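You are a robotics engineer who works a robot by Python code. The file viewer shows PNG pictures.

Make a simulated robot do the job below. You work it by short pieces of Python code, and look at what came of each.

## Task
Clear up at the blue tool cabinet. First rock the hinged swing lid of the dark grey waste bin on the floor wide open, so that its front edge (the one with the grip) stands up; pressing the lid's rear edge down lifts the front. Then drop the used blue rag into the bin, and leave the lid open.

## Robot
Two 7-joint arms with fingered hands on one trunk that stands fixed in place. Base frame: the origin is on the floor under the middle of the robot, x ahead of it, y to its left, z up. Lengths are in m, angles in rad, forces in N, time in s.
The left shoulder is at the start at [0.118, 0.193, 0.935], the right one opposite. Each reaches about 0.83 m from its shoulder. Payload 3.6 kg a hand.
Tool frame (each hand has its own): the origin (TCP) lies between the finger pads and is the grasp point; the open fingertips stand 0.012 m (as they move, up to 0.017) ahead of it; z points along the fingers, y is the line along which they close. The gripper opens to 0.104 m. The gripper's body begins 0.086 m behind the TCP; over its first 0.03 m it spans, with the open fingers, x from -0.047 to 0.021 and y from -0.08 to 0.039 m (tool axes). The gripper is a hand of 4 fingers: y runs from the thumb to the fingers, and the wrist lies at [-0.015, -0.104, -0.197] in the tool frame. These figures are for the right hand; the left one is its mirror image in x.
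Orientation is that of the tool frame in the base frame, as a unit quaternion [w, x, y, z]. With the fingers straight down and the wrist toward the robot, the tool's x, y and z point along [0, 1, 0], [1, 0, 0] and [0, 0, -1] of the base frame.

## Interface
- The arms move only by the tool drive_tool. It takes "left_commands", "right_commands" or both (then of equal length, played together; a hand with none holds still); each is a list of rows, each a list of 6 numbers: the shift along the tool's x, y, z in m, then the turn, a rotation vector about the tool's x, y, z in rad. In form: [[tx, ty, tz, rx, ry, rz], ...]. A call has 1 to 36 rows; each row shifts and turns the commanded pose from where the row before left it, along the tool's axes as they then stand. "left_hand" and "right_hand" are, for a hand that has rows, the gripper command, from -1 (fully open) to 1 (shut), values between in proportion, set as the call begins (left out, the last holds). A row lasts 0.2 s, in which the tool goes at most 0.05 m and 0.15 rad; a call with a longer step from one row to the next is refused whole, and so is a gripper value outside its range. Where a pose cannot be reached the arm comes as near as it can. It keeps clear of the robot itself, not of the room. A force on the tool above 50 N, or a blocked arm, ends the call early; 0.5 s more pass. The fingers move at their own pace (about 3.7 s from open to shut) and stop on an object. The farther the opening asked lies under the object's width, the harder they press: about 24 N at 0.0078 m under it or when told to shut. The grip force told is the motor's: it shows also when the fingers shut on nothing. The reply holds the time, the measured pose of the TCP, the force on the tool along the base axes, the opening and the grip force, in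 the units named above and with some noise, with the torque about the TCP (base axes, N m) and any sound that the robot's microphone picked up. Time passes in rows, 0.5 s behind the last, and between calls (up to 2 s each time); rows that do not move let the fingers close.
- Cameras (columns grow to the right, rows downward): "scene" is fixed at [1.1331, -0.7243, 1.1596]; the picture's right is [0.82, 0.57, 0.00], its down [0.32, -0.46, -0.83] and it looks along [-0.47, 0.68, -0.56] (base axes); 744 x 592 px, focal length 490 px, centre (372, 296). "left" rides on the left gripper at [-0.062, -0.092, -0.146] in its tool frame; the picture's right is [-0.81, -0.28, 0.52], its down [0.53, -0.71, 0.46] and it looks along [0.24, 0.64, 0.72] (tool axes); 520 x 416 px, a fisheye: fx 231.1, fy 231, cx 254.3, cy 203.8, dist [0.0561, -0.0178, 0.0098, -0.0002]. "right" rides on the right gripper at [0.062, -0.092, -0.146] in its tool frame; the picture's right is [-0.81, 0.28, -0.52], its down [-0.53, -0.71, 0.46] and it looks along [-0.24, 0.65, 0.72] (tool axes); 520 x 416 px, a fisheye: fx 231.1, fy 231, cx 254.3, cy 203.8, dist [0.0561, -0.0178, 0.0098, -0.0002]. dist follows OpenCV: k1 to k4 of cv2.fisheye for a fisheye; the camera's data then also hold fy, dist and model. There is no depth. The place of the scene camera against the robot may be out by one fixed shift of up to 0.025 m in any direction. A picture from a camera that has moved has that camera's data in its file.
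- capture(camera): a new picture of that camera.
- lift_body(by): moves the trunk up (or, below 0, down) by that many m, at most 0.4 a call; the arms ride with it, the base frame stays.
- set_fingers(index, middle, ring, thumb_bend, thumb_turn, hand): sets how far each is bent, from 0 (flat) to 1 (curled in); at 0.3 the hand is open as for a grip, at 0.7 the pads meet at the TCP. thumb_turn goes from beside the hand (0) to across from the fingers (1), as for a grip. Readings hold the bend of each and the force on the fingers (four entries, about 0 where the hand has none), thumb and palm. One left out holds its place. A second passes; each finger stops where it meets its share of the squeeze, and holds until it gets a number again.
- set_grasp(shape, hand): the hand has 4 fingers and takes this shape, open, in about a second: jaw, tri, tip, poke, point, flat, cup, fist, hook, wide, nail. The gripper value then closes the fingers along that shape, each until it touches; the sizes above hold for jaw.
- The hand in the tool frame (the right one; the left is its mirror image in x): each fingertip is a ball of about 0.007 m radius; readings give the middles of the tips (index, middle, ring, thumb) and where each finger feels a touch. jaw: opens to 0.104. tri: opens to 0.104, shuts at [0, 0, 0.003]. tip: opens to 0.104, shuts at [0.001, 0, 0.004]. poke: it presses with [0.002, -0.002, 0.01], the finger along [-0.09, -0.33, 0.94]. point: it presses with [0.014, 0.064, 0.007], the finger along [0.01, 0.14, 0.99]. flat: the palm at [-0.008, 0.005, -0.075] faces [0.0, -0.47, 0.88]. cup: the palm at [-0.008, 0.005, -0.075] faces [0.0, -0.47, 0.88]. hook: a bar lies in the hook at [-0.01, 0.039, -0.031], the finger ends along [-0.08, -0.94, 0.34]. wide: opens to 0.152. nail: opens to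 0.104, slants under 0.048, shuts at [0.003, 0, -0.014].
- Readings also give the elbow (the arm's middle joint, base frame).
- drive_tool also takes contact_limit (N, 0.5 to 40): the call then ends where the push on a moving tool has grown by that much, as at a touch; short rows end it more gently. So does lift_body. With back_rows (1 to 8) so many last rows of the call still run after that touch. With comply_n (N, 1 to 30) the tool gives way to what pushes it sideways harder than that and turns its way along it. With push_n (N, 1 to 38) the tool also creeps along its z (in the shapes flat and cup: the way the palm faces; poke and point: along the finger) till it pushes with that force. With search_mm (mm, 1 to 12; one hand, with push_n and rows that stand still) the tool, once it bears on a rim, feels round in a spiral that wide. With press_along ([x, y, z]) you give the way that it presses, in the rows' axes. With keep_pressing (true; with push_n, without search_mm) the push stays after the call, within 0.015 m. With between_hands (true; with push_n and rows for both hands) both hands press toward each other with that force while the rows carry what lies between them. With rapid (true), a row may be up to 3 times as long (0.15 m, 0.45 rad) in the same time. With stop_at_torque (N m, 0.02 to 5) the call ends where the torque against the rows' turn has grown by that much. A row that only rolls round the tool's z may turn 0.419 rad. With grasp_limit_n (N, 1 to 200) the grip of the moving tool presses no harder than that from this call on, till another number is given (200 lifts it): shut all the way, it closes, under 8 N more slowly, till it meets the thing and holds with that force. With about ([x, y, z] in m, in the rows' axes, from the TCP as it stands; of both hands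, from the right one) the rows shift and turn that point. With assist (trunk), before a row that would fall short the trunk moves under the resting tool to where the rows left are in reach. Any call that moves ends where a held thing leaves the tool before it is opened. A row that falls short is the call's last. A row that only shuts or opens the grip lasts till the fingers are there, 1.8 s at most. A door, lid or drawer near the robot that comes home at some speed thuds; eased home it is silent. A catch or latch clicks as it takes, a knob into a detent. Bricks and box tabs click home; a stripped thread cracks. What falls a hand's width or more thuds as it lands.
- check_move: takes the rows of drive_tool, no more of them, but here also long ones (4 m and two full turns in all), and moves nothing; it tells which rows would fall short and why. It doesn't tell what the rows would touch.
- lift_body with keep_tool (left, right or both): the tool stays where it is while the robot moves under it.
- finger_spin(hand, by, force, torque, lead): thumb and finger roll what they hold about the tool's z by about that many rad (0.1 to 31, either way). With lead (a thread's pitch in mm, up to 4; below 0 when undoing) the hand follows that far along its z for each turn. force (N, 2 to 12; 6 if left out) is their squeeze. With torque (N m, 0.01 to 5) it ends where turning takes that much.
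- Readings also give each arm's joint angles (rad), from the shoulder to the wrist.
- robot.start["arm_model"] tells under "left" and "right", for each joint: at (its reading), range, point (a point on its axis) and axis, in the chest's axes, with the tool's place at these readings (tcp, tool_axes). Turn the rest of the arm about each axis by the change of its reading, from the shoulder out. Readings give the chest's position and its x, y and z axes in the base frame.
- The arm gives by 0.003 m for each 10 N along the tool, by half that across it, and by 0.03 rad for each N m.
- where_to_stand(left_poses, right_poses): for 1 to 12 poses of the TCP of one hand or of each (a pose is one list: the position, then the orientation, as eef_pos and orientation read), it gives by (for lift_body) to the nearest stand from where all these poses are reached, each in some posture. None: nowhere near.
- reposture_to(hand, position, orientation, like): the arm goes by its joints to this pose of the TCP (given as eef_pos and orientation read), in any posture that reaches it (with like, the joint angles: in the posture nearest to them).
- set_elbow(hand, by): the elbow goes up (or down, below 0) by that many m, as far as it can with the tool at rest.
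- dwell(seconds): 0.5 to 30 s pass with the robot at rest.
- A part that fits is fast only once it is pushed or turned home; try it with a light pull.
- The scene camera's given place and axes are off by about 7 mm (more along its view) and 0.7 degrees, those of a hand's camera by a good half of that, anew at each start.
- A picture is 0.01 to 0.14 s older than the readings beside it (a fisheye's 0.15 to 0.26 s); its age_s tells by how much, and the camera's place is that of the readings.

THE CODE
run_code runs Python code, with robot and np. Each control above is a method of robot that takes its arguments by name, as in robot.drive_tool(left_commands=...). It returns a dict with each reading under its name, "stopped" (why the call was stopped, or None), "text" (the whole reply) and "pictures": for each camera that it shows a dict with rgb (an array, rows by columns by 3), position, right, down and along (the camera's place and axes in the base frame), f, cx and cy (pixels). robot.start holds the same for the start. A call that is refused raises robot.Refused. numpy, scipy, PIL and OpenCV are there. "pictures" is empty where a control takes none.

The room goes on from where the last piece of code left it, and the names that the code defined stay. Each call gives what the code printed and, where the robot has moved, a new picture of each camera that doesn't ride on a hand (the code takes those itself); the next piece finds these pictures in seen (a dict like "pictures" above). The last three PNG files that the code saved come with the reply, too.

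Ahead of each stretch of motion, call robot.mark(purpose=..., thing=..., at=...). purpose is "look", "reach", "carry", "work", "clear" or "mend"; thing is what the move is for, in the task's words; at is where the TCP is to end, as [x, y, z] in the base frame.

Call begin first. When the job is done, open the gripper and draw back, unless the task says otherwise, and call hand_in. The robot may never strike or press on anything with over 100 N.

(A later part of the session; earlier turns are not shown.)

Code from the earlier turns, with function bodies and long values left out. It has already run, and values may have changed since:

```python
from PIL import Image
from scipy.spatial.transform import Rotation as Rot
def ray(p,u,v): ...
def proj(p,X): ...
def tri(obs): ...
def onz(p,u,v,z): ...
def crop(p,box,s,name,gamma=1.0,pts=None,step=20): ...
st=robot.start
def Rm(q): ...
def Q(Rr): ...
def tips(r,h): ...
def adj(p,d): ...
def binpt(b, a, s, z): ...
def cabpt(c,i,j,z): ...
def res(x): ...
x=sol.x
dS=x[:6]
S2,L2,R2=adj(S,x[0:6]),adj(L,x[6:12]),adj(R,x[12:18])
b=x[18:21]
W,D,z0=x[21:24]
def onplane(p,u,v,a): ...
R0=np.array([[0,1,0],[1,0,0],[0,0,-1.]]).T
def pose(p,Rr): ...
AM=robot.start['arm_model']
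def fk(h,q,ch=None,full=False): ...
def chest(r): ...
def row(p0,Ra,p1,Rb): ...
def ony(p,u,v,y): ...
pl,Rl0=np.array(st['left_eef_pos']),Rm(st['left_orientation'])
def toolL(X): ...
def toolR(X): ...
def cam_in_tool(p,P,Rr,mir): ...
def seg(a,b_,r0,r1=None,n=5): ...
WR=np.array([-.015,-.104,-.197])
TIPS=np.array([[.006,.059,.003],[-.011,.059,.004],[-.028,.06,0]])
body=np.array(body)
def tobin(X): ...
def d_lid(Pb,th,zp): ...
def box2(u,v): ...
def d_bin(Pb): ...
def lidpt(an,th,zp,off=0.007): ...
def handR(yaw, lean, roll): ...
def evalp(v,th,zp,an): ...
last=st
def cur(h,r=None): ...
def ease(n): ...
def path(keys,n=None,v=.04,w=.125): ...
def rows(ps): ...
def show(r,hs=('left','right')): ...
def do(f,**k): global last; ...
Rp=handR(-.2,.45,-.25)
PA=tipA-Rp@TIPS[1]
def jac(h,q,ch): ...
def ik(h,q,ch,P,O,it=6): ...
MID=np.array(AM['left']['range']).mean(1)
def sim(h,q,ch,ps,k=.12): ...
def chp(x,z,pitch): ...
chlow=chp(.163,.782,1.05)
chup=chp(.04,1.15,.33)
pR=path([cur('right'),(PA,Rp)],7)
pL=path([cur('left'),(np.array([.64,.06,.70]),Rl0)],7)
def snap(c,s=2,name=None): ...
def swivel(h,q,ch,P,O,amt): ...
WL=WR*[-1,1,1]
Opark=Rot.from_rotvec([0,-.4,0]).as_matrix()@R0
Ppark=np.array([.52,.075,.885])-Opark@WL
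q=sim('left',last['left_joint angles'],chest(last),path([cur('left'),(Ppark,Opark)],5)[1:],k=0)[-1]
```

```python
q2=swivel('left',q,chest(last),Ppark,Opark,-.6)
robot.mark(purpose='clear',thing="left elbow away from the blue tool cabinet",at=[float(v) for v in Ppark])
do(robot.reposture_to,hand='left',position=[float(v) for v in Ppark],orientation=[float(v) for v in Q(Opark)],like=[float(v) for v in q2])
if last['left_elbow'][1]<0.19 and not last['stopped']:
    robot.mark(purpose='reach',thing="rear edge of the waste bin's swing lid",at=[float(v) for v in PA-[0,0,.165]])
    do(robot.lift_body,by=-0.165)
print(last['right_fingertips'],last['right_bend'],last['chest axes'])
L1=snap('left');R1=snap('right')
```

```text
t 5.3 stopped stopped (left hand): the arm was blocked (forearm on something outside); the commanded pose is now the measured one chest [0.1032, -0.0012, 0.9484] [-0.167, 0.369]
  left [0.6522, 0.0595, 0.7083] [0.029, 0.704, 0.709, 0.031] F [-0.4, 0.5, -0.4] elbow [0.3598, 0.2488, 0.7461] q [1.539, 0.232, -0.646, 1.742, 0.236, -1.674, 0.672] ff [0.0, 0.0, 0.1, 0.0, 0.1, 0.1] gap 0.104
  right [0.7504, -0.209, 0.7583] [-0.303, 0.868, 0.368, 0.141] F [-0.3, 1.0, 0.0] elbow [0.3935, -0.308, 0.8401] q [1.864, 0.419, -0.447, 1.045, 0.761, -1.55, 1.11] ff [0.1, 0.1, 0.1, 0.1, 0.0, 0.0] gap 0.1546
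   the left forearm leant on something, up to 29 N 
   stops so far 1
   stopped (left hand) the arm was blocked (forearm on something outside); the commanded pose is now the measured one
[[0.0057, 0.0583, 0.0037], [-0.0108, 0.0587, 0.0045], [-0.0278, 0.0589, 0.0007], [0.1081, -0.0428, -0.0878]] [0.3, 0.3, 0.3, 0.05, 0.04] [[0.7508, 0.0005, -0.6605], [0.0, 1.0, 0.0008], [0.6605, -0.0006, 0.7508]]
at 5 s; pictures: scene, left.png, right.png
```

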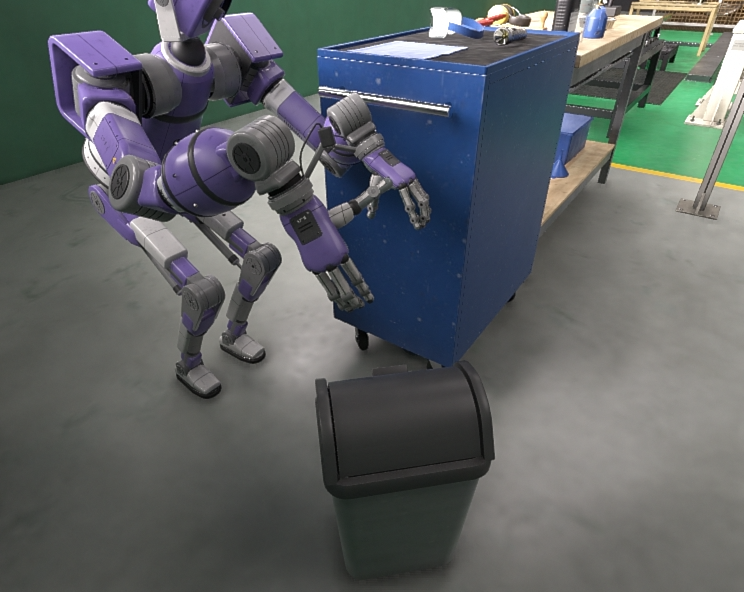

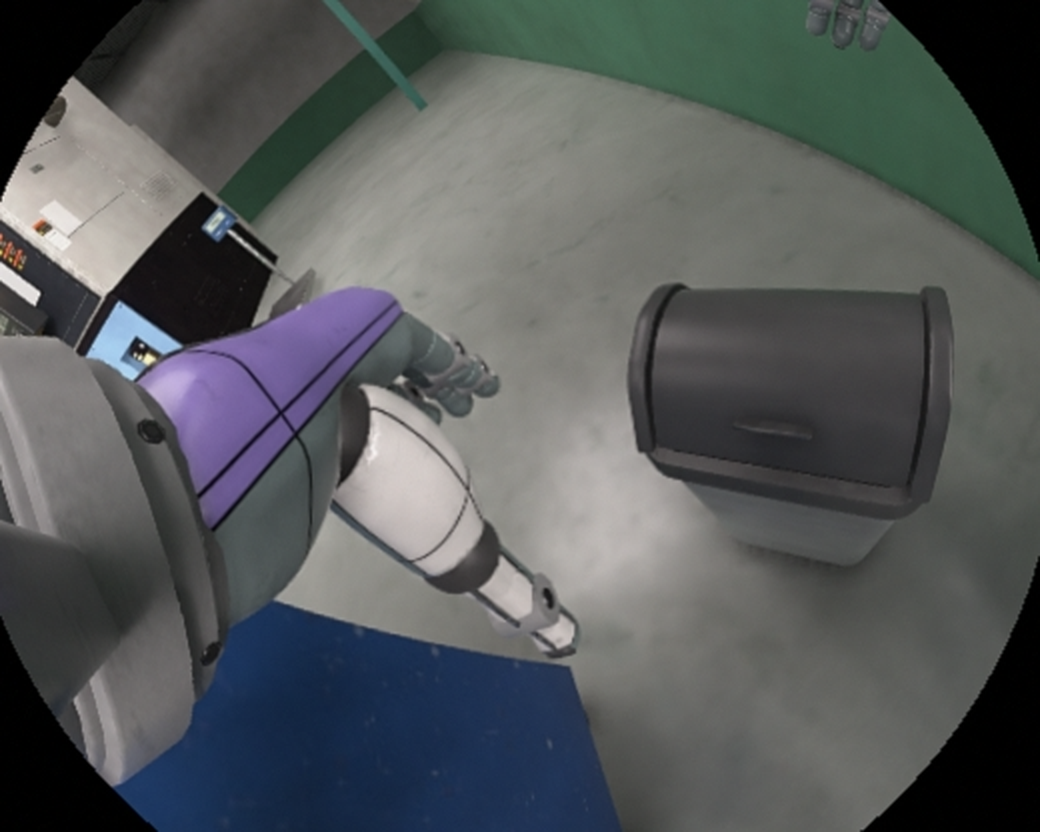

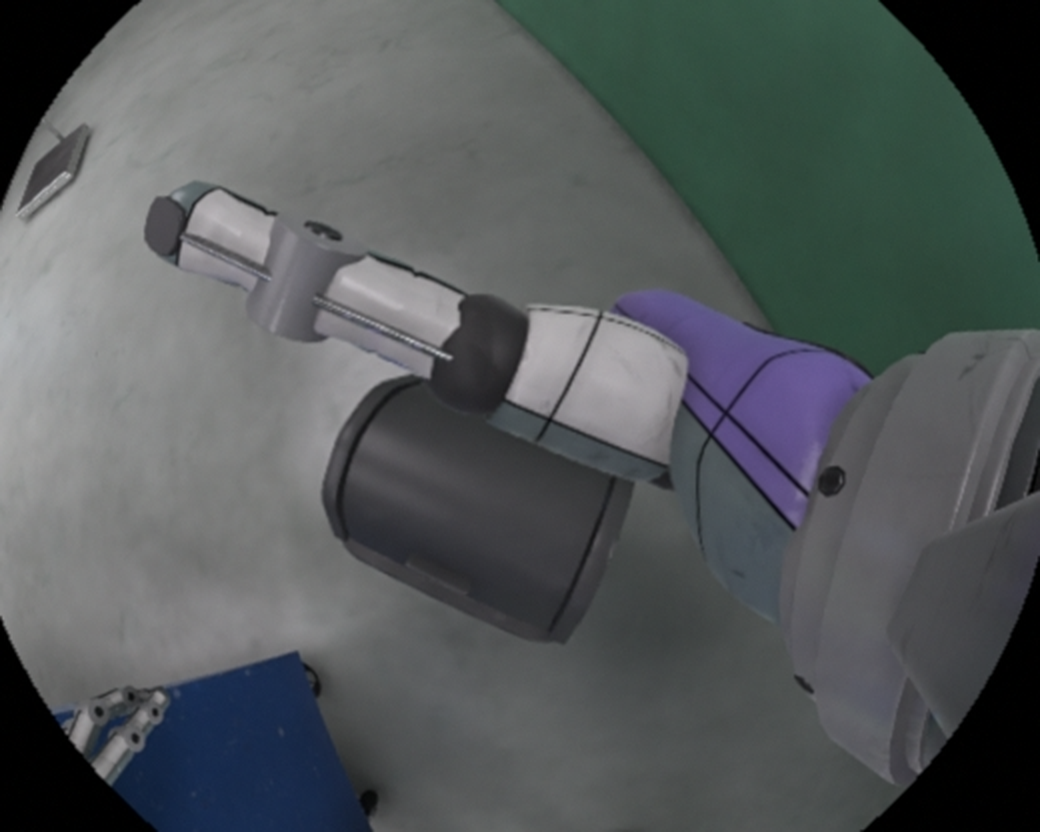

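```python
robot.mark(purpose='mend',thing="left elbow off the blue tool cabinet",at=last['left_eef_pos'])
do(robot.set_elbow,hand='left',by=-0.048)
print(last['text'][-600:])
```

```text
t 6.2 stopped None chest [0.1031, -0.0007, 0.9468] [-0.167, 0.369]
  left [0.6506, 0.0607, 0.708] [0.028, 0.704, 0.709, 0.028] F [-0.6, 0.6, -1.0] elbow [0.334, 0.1713, 0.7091] q [1.395, -0.038, -0.342, 1.742, -0.056, -1.703, 0.339] ff [0.1, 0.0, 0.1, 0.0, 0.1, 0.2] gap 0.104
  right [0.7503, -0.2085, 0.7579] [-0.304, 0.868, 0.368, 0.139] F [0.1, 0.1, -0.1] elbow [0.3925, -0.3094, 0.8391] q [1.864, 0.419, -0.447, 1.047, 0.761, -1.552, 1.11] ff [0.0, 0.0, 0.1, 0.1, 0.0, 0.1] gap 0.1546
   the left forearm leant on something, up to 10 N 
   stops so far 1
ce: 0.1
right_shape: fingers
right_bend: [0.3, 0.3, 0.3, 0.05, 0.04]
right_finger forces: [0.0, 0.0, 0.1, 0.1, 0.0, 0.1]
right_fingertips: [[0.0057, 0.0583, 0.0037], [-0.0108, 0.0587, 0.0045], [-0.0278, 0.0589, 0.0007], [0.1081, -0.0428, -0.0878]]
right_joint angles: [1.864, 0.419, -0.447, 1.047, 0.761, -1.552, 1.11]
right_elbow: [0.3925, -0.3094, 0.8391]
the left forearm leant on something, up to 10 N
trunk travel left (down, up): [-0.167, 0.369]
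chest position: [0.1031, -0.0007, 0.9468]
chest axes: [[0.7503, 0.0003, -0.6611], [-0.0001, 1.0, 0.0003], [0.6611, -0.0001, 0.7503]]
stops so far: 1
at 6 s; pictures: scene
```

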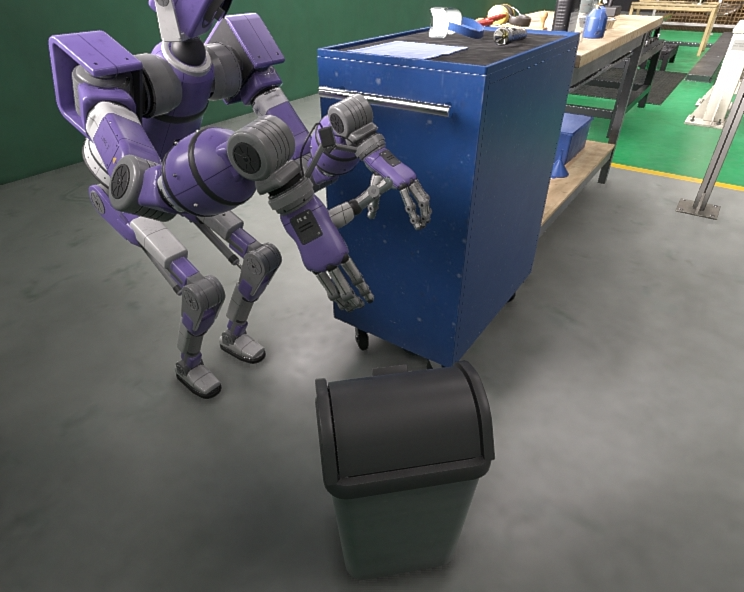

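```python
robot.mark(purpose='reach',thing="rear edge of the waste bin's swing lid",at=[float(v) for v in PA-[0,0,.165]])
def drift(h,a,b_):
    q=np.array(a[h+'_joint angles']);Pa,Oa=fk(h,q);Pb,Ob=fk(h,b_[h+'_joint angles'])
    q1=sim(h,q,None,path([(Pa,Oa),(Pb,Ob)],8)[1:],k=0)[-1]
    nv=np.linalg.svd(jac(h,(q1+b_[h+'_joint angles'])/2,None))[2][-1];nv*=np.sign(nv[1])
    return np.linalg.norm(q1-q),nv@(b_[h+'_joint angles']-q1)
prev=last
do(robot.lift_body,by=-0.04);print(drift('left',prev,last),last['chest axes'])
```

```text
t 7.3 stopped None chest [0.1171, 0.0007, 0.9046] [-0.127, 0.409]
  left [0.6521, 0.0605, 0.6694] [0.025, 0.704, 0.709, 0.031] F [-0.4, 0.3, -0.3] elbow [0.3347, 0.139, 0.6577] q [1.388, -0.148, -0.253, 1.798, -0.182, -1.738, 0.209] ff [0.1, 0.1, 0.1, 0.0, 0.1, 0.0] gap 0.104
  right [0.7503, -0.2109, 0.7204] [-0.302, 0.868, 0.368, 0.141] F [0.6, -0.1, -0.7] elbow [0.4074, -0.2821, 0.7708] q [1.826, 0.307, -0.173, 1.143, 0.529, -1.691, 1.019] ff [0.0, 0.0, 0.1, 0.1, 0.0, 0.1] gap 0.1546
   stops so far 1
(np.float64(0.08216844877394094), np.float64(-0.22570692014344418)) [[0.7233, 0.0, -0.6905], [0.0, 1.0, 0.0], [0.6905, 0.0, 0.7233]]
at 7 s; pictures: scene
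```

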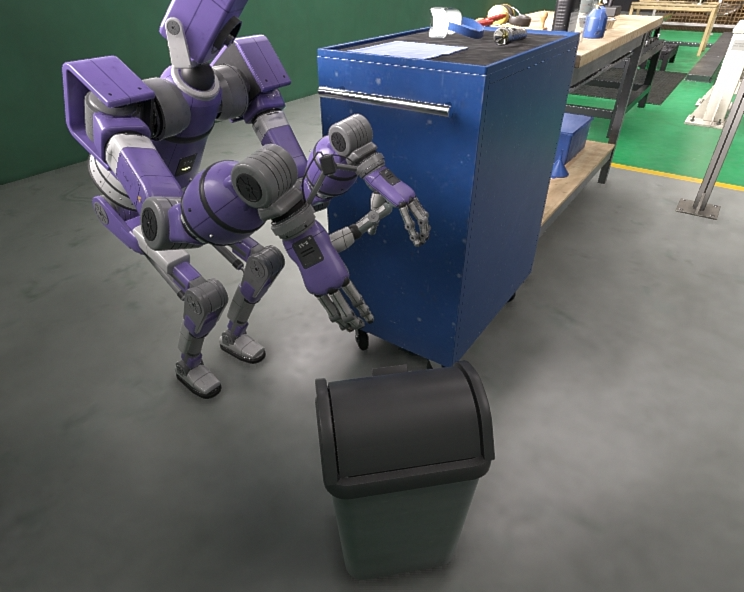

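```python
prev=last
do(robot.lift_body,by=-0.125);print(drift('left',prev,last),drift('right',prev,last),last['chest axes'])
L1=snap('left');R1=snap('right')
for h in('left','right'):print(fk(h,last[h+'_joint angles'],chest(last),True)[2])
```

```text
t 9.4 stopped None chest [0.1485, -0.0005, 0.7902] [-0.002, 0.534]
  left [0.6517, 0.0608, 0.5438] [0.024, 0.704, 0.709, 0.031] F [-0.9, 0.6, -0.5] elbow [0.3334, 0.1175, 0.5243] q [1.342, -0.223, -0.222, 1.925, -0.276, -1.758, 0.124] ff [0.0, 0.0, 0.0, 0.0, 0.0, 0.0] gap 0.104
  right [0.7493, -0.2085, 0.5941] [-0.303, 0.868, 0.367, 0.138] F [-1.0, -0.5, -0.4] elbow [0.4267, -0.2691, 0.6218] q [1.768, 0.241, -0.016, 1.342, 0.408, -1.81, 0.977] ff [0.0, 0.1, 0.1, 0.1, 0.1, 0.0] gap 0.1546
   stops so far 1
(np.float64(0.14052058429616213), np.float64(-0.14786489549332624)) (np.float64(0.2277675224994293), np.float64(-0.23123332156293394)) [[0.6745, 0.0, -0.7383], [0.0, 1.0, 0.0], [0.7383, 0.0, 0.6745]]
[[0.162  0.1241 0.7754]
 [0.162  0.1921 0.7754]
 [0.2066 0.1715 0.6958]
 [0.3351 0.1168 0.5252]
 [0.4126 0.0971 0.5794]
 [0.5321 0.0727 0.7326]
 [0.5684 0.0733 0.6914]]
[[ 0.162  -0.1251  0.7754]
 [ 0.162  -0.1931  0.7754]
 [ 0.2353 -0.2154  0.7217]
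 [ 0.4236 -0.267   0.6196]
 [ 0.5116 -0.2775  0.6581]
 [ 0.6598 -0.2852  0.7859]
 [ 0.6846 -0.2757  0.7377]]
at 9 s; pictures: scene, left.png, right.png
```

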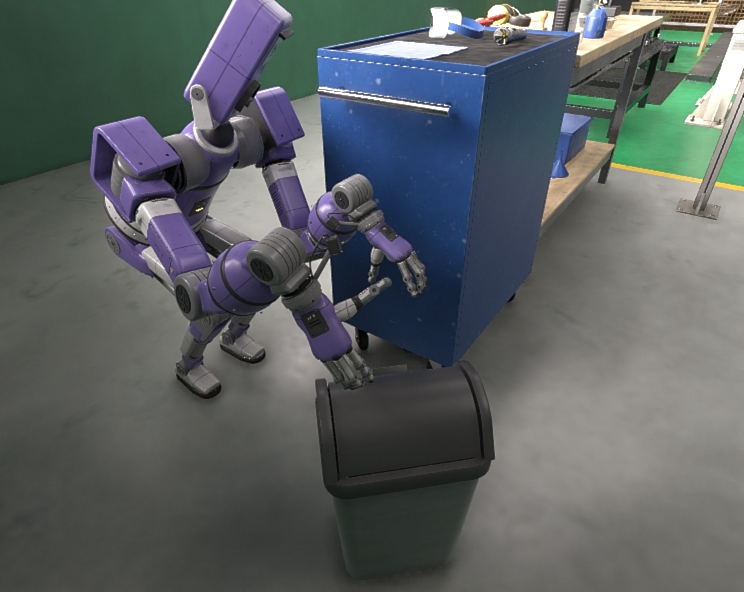

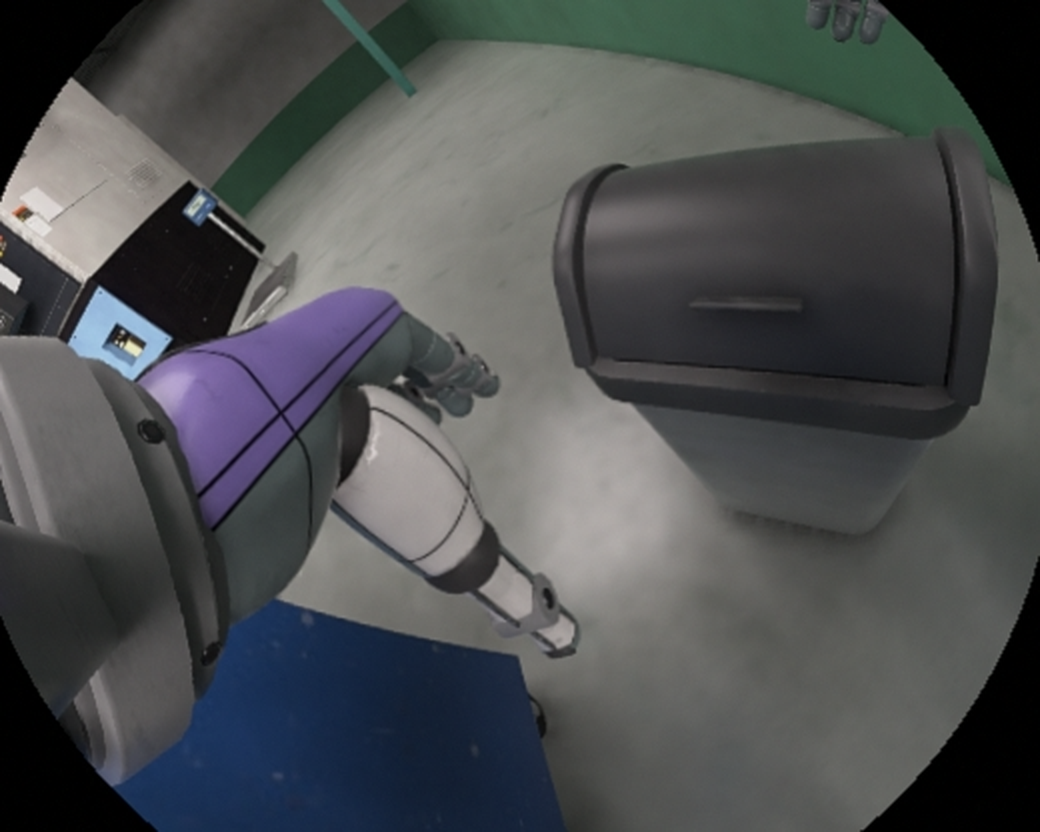

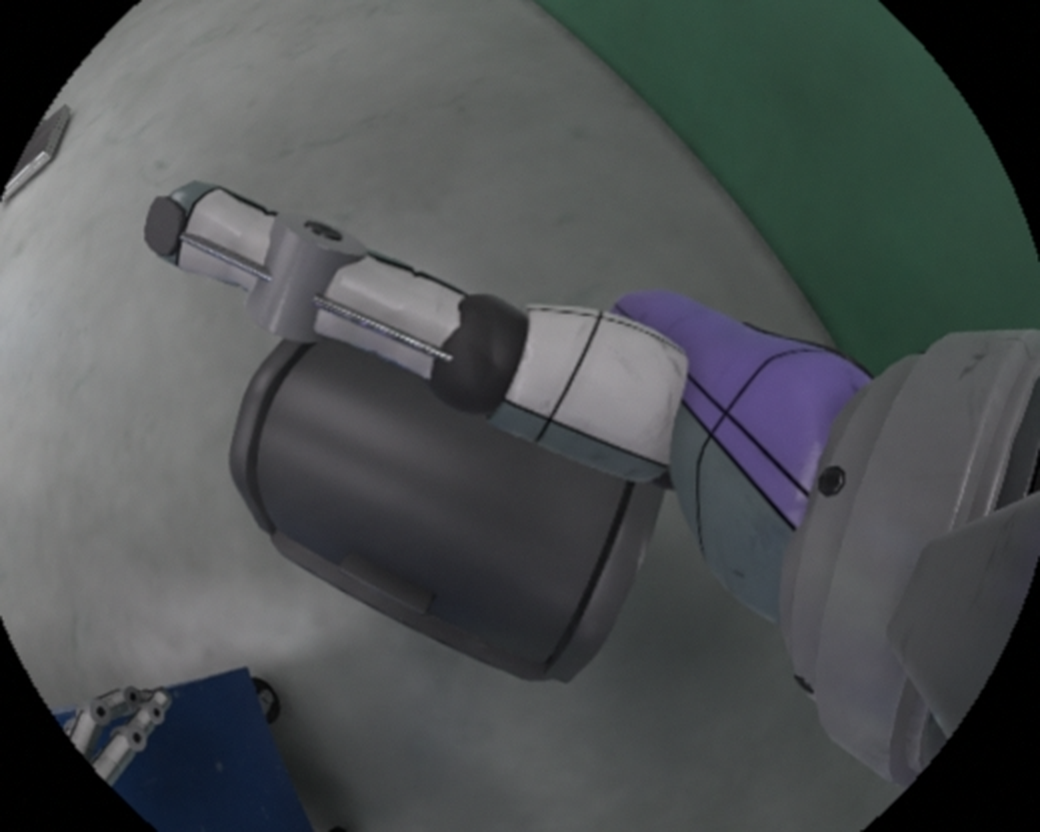

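```python
dL,dR=x[6:12],x[12:18];gw,gs,gz=x[24:27]
def rot2(s,z,th,zp): c,sn=np.cos(th),np.sin(th);return c*s+sn*(z-zp),-sn*s+c*(z-zp)+zp
def lidpts(th,zp):
    P=[binpt(b,a,*lidpt(an,th,zp,0)) for a in(-W,W) for an in np.linspace(-1.32,1.32,15)]
    return P+[binpt(b,a,*rot2(gs,gz,th,zp)) for a in(-gw,gw)]
crop(adj(L1,dL),(265,50,510,280),4,'a.png',.7,lidpts(0,.45))
crop(R1,(105,150,345,350),4,'b.png',.7,lidpts(0,.45))
SH=np.array([.162,-.193,.7754])
body[-5:]=seg([.02,-.04,-.1],[.108,-.043,-.088],.02,.009,5)
for zp in(.42,.45,.47):
    keys=[cur('right')]
    for th,v in[(0,[-.045,-.2,.45,-.25]),(.6,[-.04,-.25,.42,-.25]),(1.0,[-.04,-.27,.38,-.17]),(1.3,[-.045,-.25,.35,-.06])]:
        c1,c2,d,P,O=evalp(v,th,zp,.7);keys.append((P,O));print(zp,th,round(c1,3),round(c2,3),round(d,3),tobin(P+TIPS@O.T)[1])
    print(robot.check_move(right_commands=rows(keys))['text'][:250])
```

```text
0.42 0 0.034 0.048 0.564 [-0.045   0.0804  0.4749]
0.42 0.6 0.023 0.01 0.592 [-0.04    0.0953  0.4194]
0.42 1.0 0.01 -0.004 0.611 [-0.04    0.0865  0.3825]
0.42 1.3 -0.003 -0.001 0.626 [-0.045   0.0715  0.3586]
right hand would fall short: row 3, 4 (row 3: the arm is stretched; short by 0.009 m and 0.035 rad; no clear posture reaches the last pose from here; it does with the tool turned by [-0.087, -0.367, -0.349] rad about the base axes; with assist the ro
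0.45 0 0.034 0.048 0.564 [-0.045   0.0804  0.4749]
0.45 0.6 0.023 0.02 0.577 [-0.04    0.0783  0.4246]
0.45 1.0 0.01 0.009 0.588 [-0.04    0.0613  0.3962]
0.45 1.3 -0.003 0.003 0.597 [-0.045   0.0426  0.3805]
every row is in reach
right fingertips at the last pose, as now bent (base frame): [[0.824, -0.218, 0.388], [0.81, -0.226, 0.381], [0.797, -0.236, 0.378], [0.857, -0.179, 0.55]]
0.47 0 0.034 0.048 0.564 [-0.045   0.0804  0.4749]
0.47 0.6 0.023 0.019 0.568 [-0.04    0.067   0.4281]
0.47 1.0 0.01 0.01 0.573 [-0.04    0.0444  0.4054]
0.47 1.3 -0.003 0.006 0.579 [-0.045   0.0234  0.3952]
every row is in reach
right fingertips at the last pose, as now bent (base frame): [[0.81, -0.204, 0.403], [0.797, -0.212, 0.396], [0.783, -0.223, 0.393], [0.843, -0.165, 0.565]]
at 9 s; pictures: scene, a.png, b.png
```

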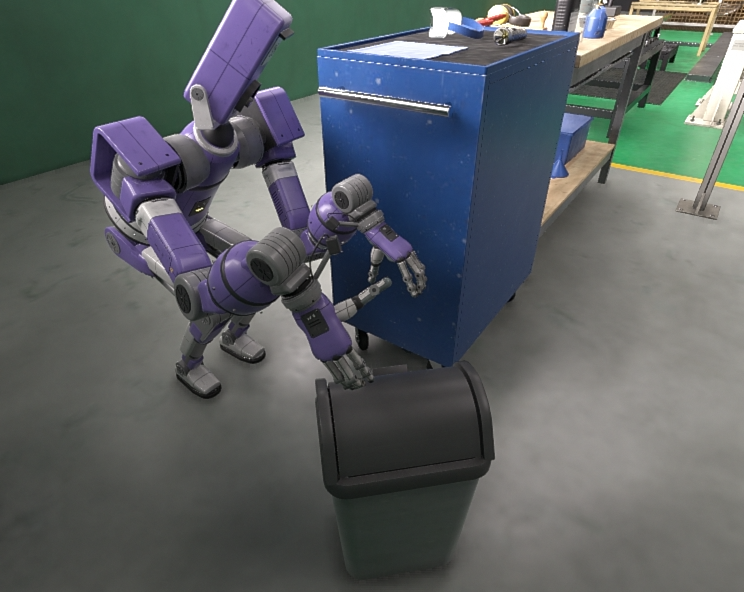

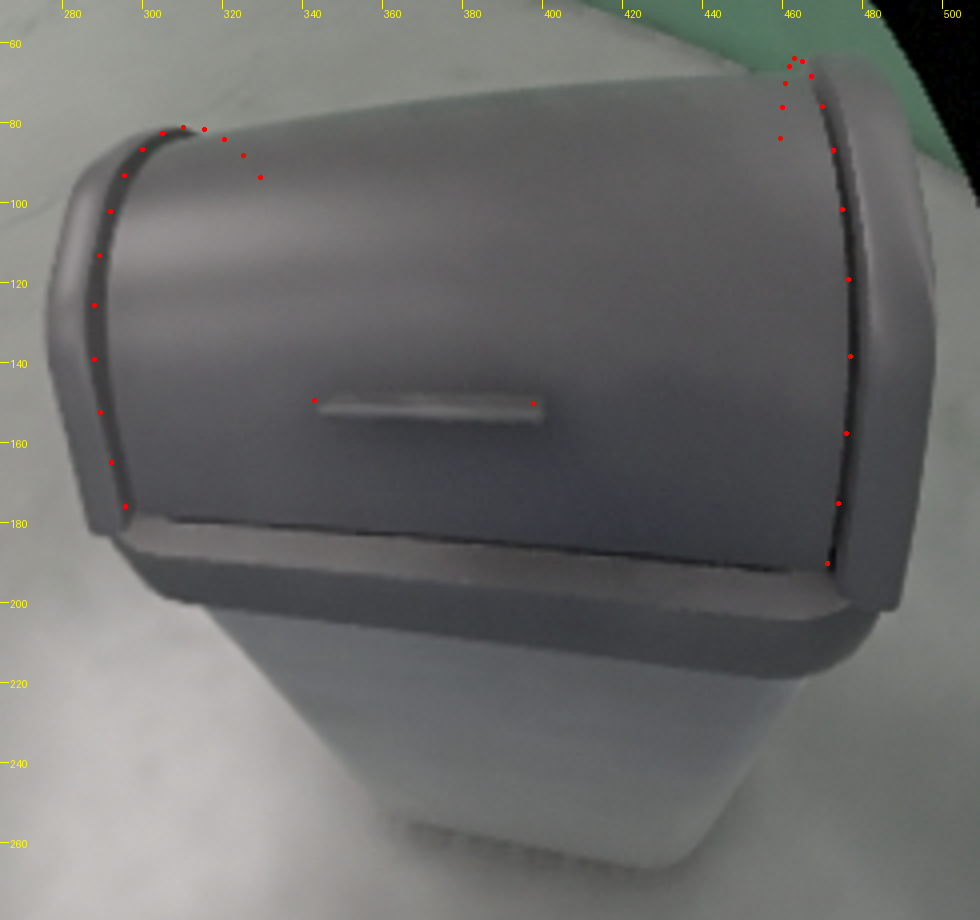

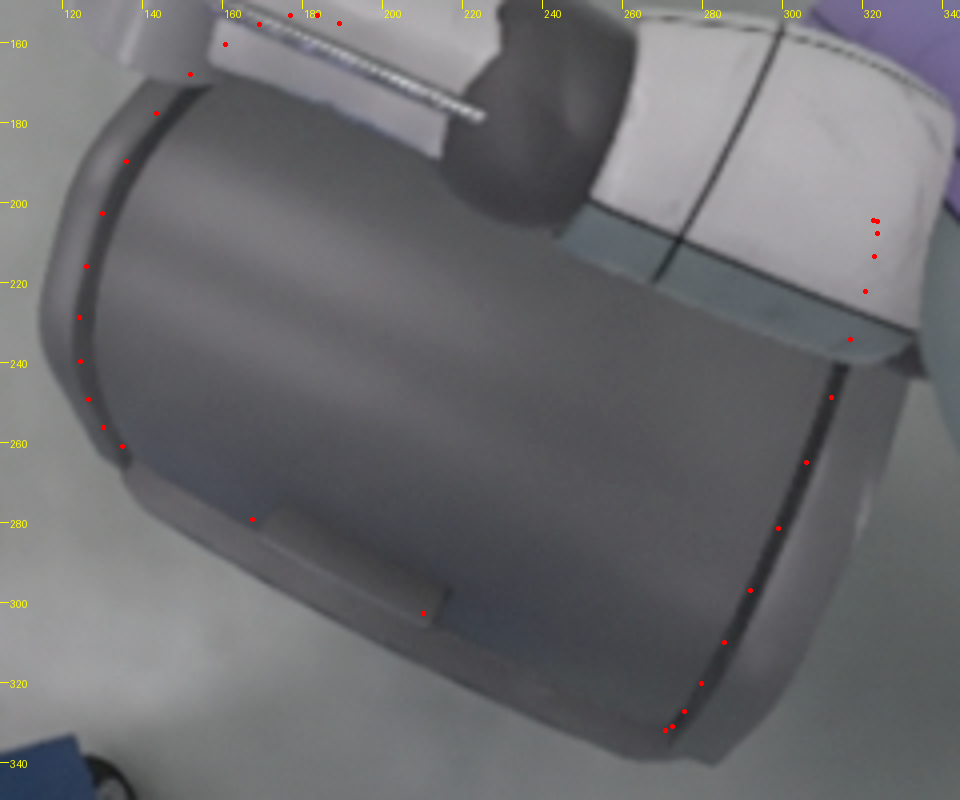

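```python
def tp(a,s,z,yaw,lean,roll):
    O=handR(yaw,lean,roll);return (binpt(b,a,s,z)-O@TIPS[1],O)
fl=lambda v:[float(t) for t in v]
k0=tp(-.052,.070,.53,-.2,.45,-.25);k1=tp(-.045,.078,.497,-.2,.45,-.25);k2=tp(-.04,.076,.435,-.24,.43,-.25)
robot.mark(purpose='reach',thing="rear edge of the waste bin's swing lid",at=fl(k1[0]))
do(robot.drive_tool,right_commands=rows(path([cur('right'),k0,k1],4)))
robot.mark(purpose='work',thing="press the swing lid's rear edge down",at=fl(k2[0]))
do(robot.drive_tool,right_commands=rows(path([cur('right'),k2],8)),contact_limit=6)
print(tobin(tips(last,'right')))
L2p=snap('left');R2p=snap('right');Sc=snap('scene',0);crop(adj(Sc,dS),(280,280,520,520),4,'a.png',.6)
```

```text
t 10.7 stopped None chest [0.1485, -0.0005, 0.7902] [-0.002, 0.534]
  left [0.6518, 0.0608, 0.5436] [0.023, 0.704, 0.709, 0.031] F [0.0, -0.1, -0.5] elbow [0.3334, 0.1175, 0.5243] q [1.342, -0.223, -0.222, 1.925, -0.276, -1.758, 0.126] ff [0.0, 0.0, 0.0, 0.1, 0.1, 0.1] gap 0.104
  right [0.7995, -0.2173, 0.5298] [-0.305, 0.868, 0.367, 0.139] F [0.2, -0.4, 0.2] elbow [0.4356, -0.2598, 0.6349] q [1.838, 0.22, -0.038, 0.958, 0.384, -1.515, 0.867] ff [0.1, 0.0, 0.0, 0.0, 0.0, 0.0] gap 0.1546
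   right joints allow a turn about the tool's z of [0.524, -1.222]
   stops so far 1
t 13.5 stopped None chest [0.1485, -0.0005, 0.7902] [-0.002, 0.534]
  left [0.6518, 0.0607, 0.5435] [0.023, 0.704, 0.709, 0.031] F [-0.3, 0.0, -0.6] elbow [0.3334, 0.1175, 0.5243] q [1.342, -0.223, -0.222, 1.925, -0.276, -1.758, 0.126] ff [0.0, 0.0, 0.0, 0.0, 0.0, 0.0] gap 0.104
  right [0.8025, -0.2068, 0.4721] [-0.306, 0.875, 0.349, 0.135] F [0.0, -1.4, 0.8] elbow [0.4299, -0.2482, 0.6226] q [1.792, 0.187, -0.044, 0.846, 0.354, -1.374, 0.88] ff [0.0, 0.1, 0.6, 0.0, 0.0, 0.0] gap 0.1546
   right_touch [None, None, [-0.0291, 0.0559, 0.0042], None]
   right joints allow a turn about the tool's z of [0.349, -1.047]
   stops so far 1
[[-0.0249  0.0761  0.446 ]
 [-0.039   0.0741  0.4378]
 [-0.0558  0.075   0.433 ]
 [ 0.0139  0.0385  0.6078]]
at 14 s; pictures: scene, left.png, right.png, a.png
```

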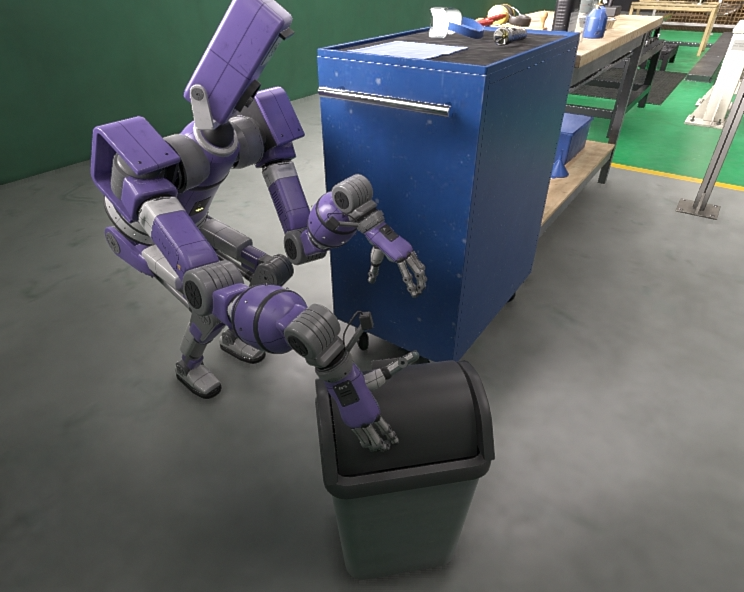

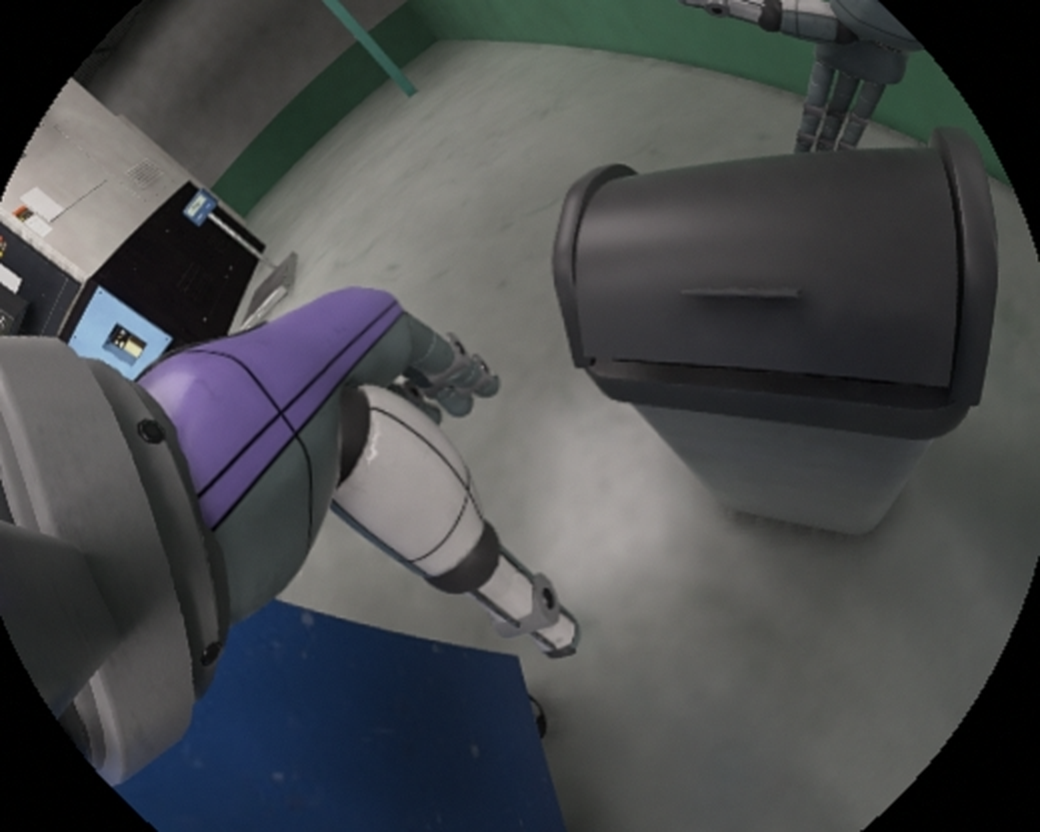

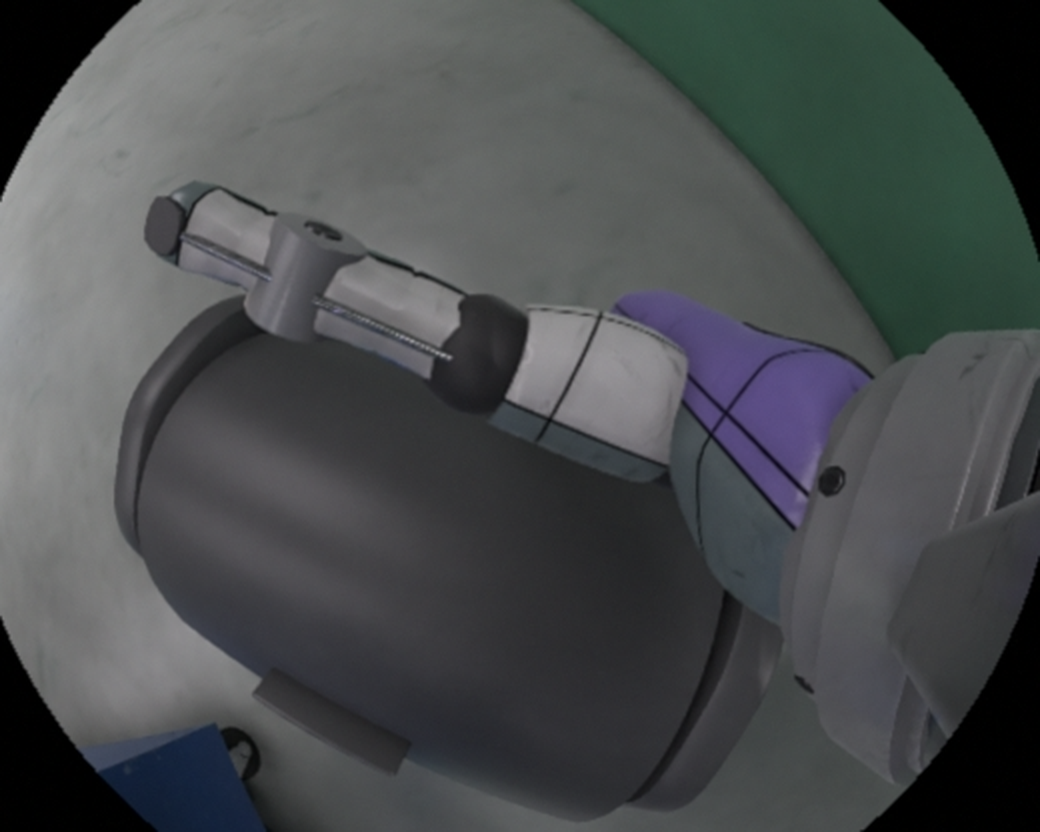

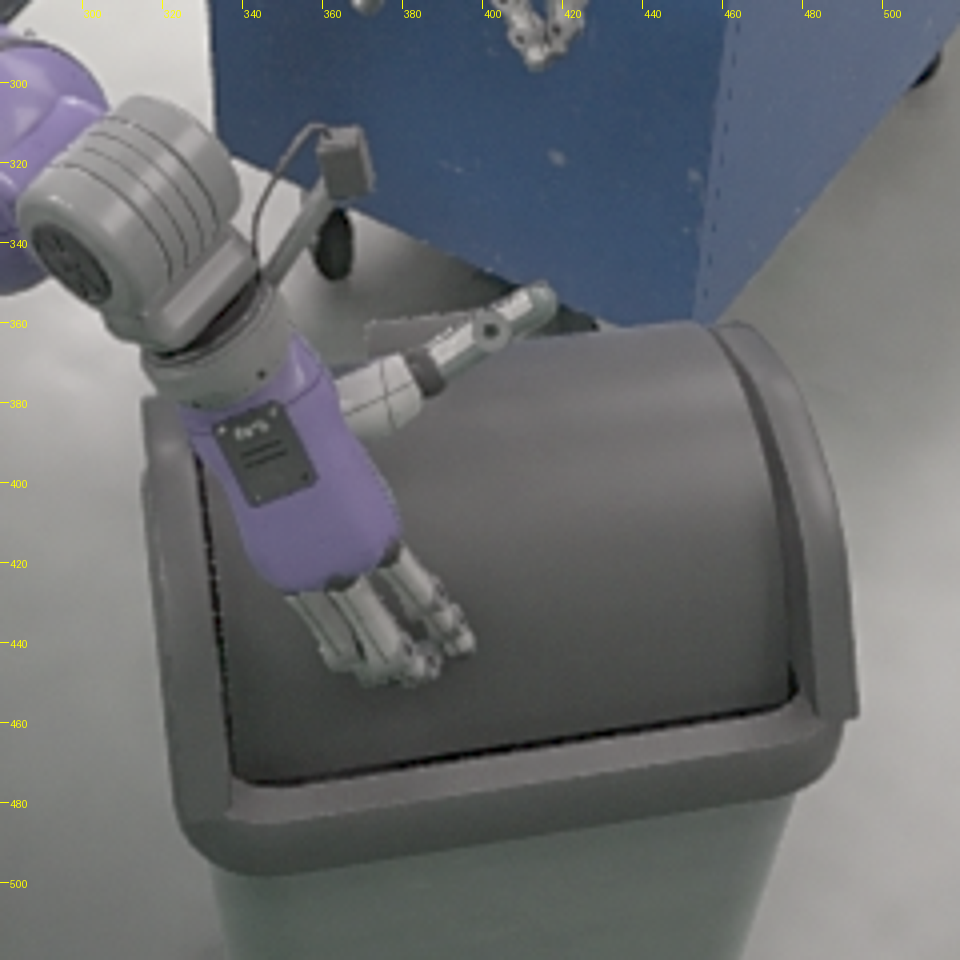

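```python
def gtri(obs): 
    X,e=tri(obs);return tobin(X)[0],e
La,Ra,Lb,Rb,Sb=adj(L1,dL),R1,adj(L2p,dL),R2p,adj(Sc,dS)
print(gtri([(La,400,153),(Ra,211.5,305.5),(S2,372.5,368.5)]),gtri([(La,344.5,151),(Ra,169,283),(S2,406.5,364)]))
print(gtri([(Lb,400,146.5),(Rb,197.5,386.5),(Sb,371.5,360)]),gtri([(Lb,340.5,145.5),(Rb,126,346.5)]))
crop(Lb,(265,50,510,280),4,'a.png',.7,lidpts(.28,.485))
crop(Rb,(40,130,400,416),3,'b.png',.7,lidpts(.28,.485))
crop(Sb,(280,280,520,520),4,'c.png',.6,lidpts(.28,.485))
```

```text
(array([-0.0377, -0.1001,  0.4554]), [array([-1.1,  0.2]), array([-0.5, -0.8]), array([-1.2, -0. ])]) (array([ 0.0344, -0.1002,  0.4565]), [array([-0.3,  0.6]), array([-0.9, -1.3]), array([-1.1, -0. ])])
(array([-0.0385, -0.1041,  0.4725]), [array([-2.3, -0.7]), array([-0.4,  1.9]), array([-1. ,  1.1])]) (array([ 0.034 , -0.1037,  0.4722]), [array([-0.1, -0. ]), array([0.1, 0. ])])
at 14 s; pictures: a.png, b.png, c.png
```

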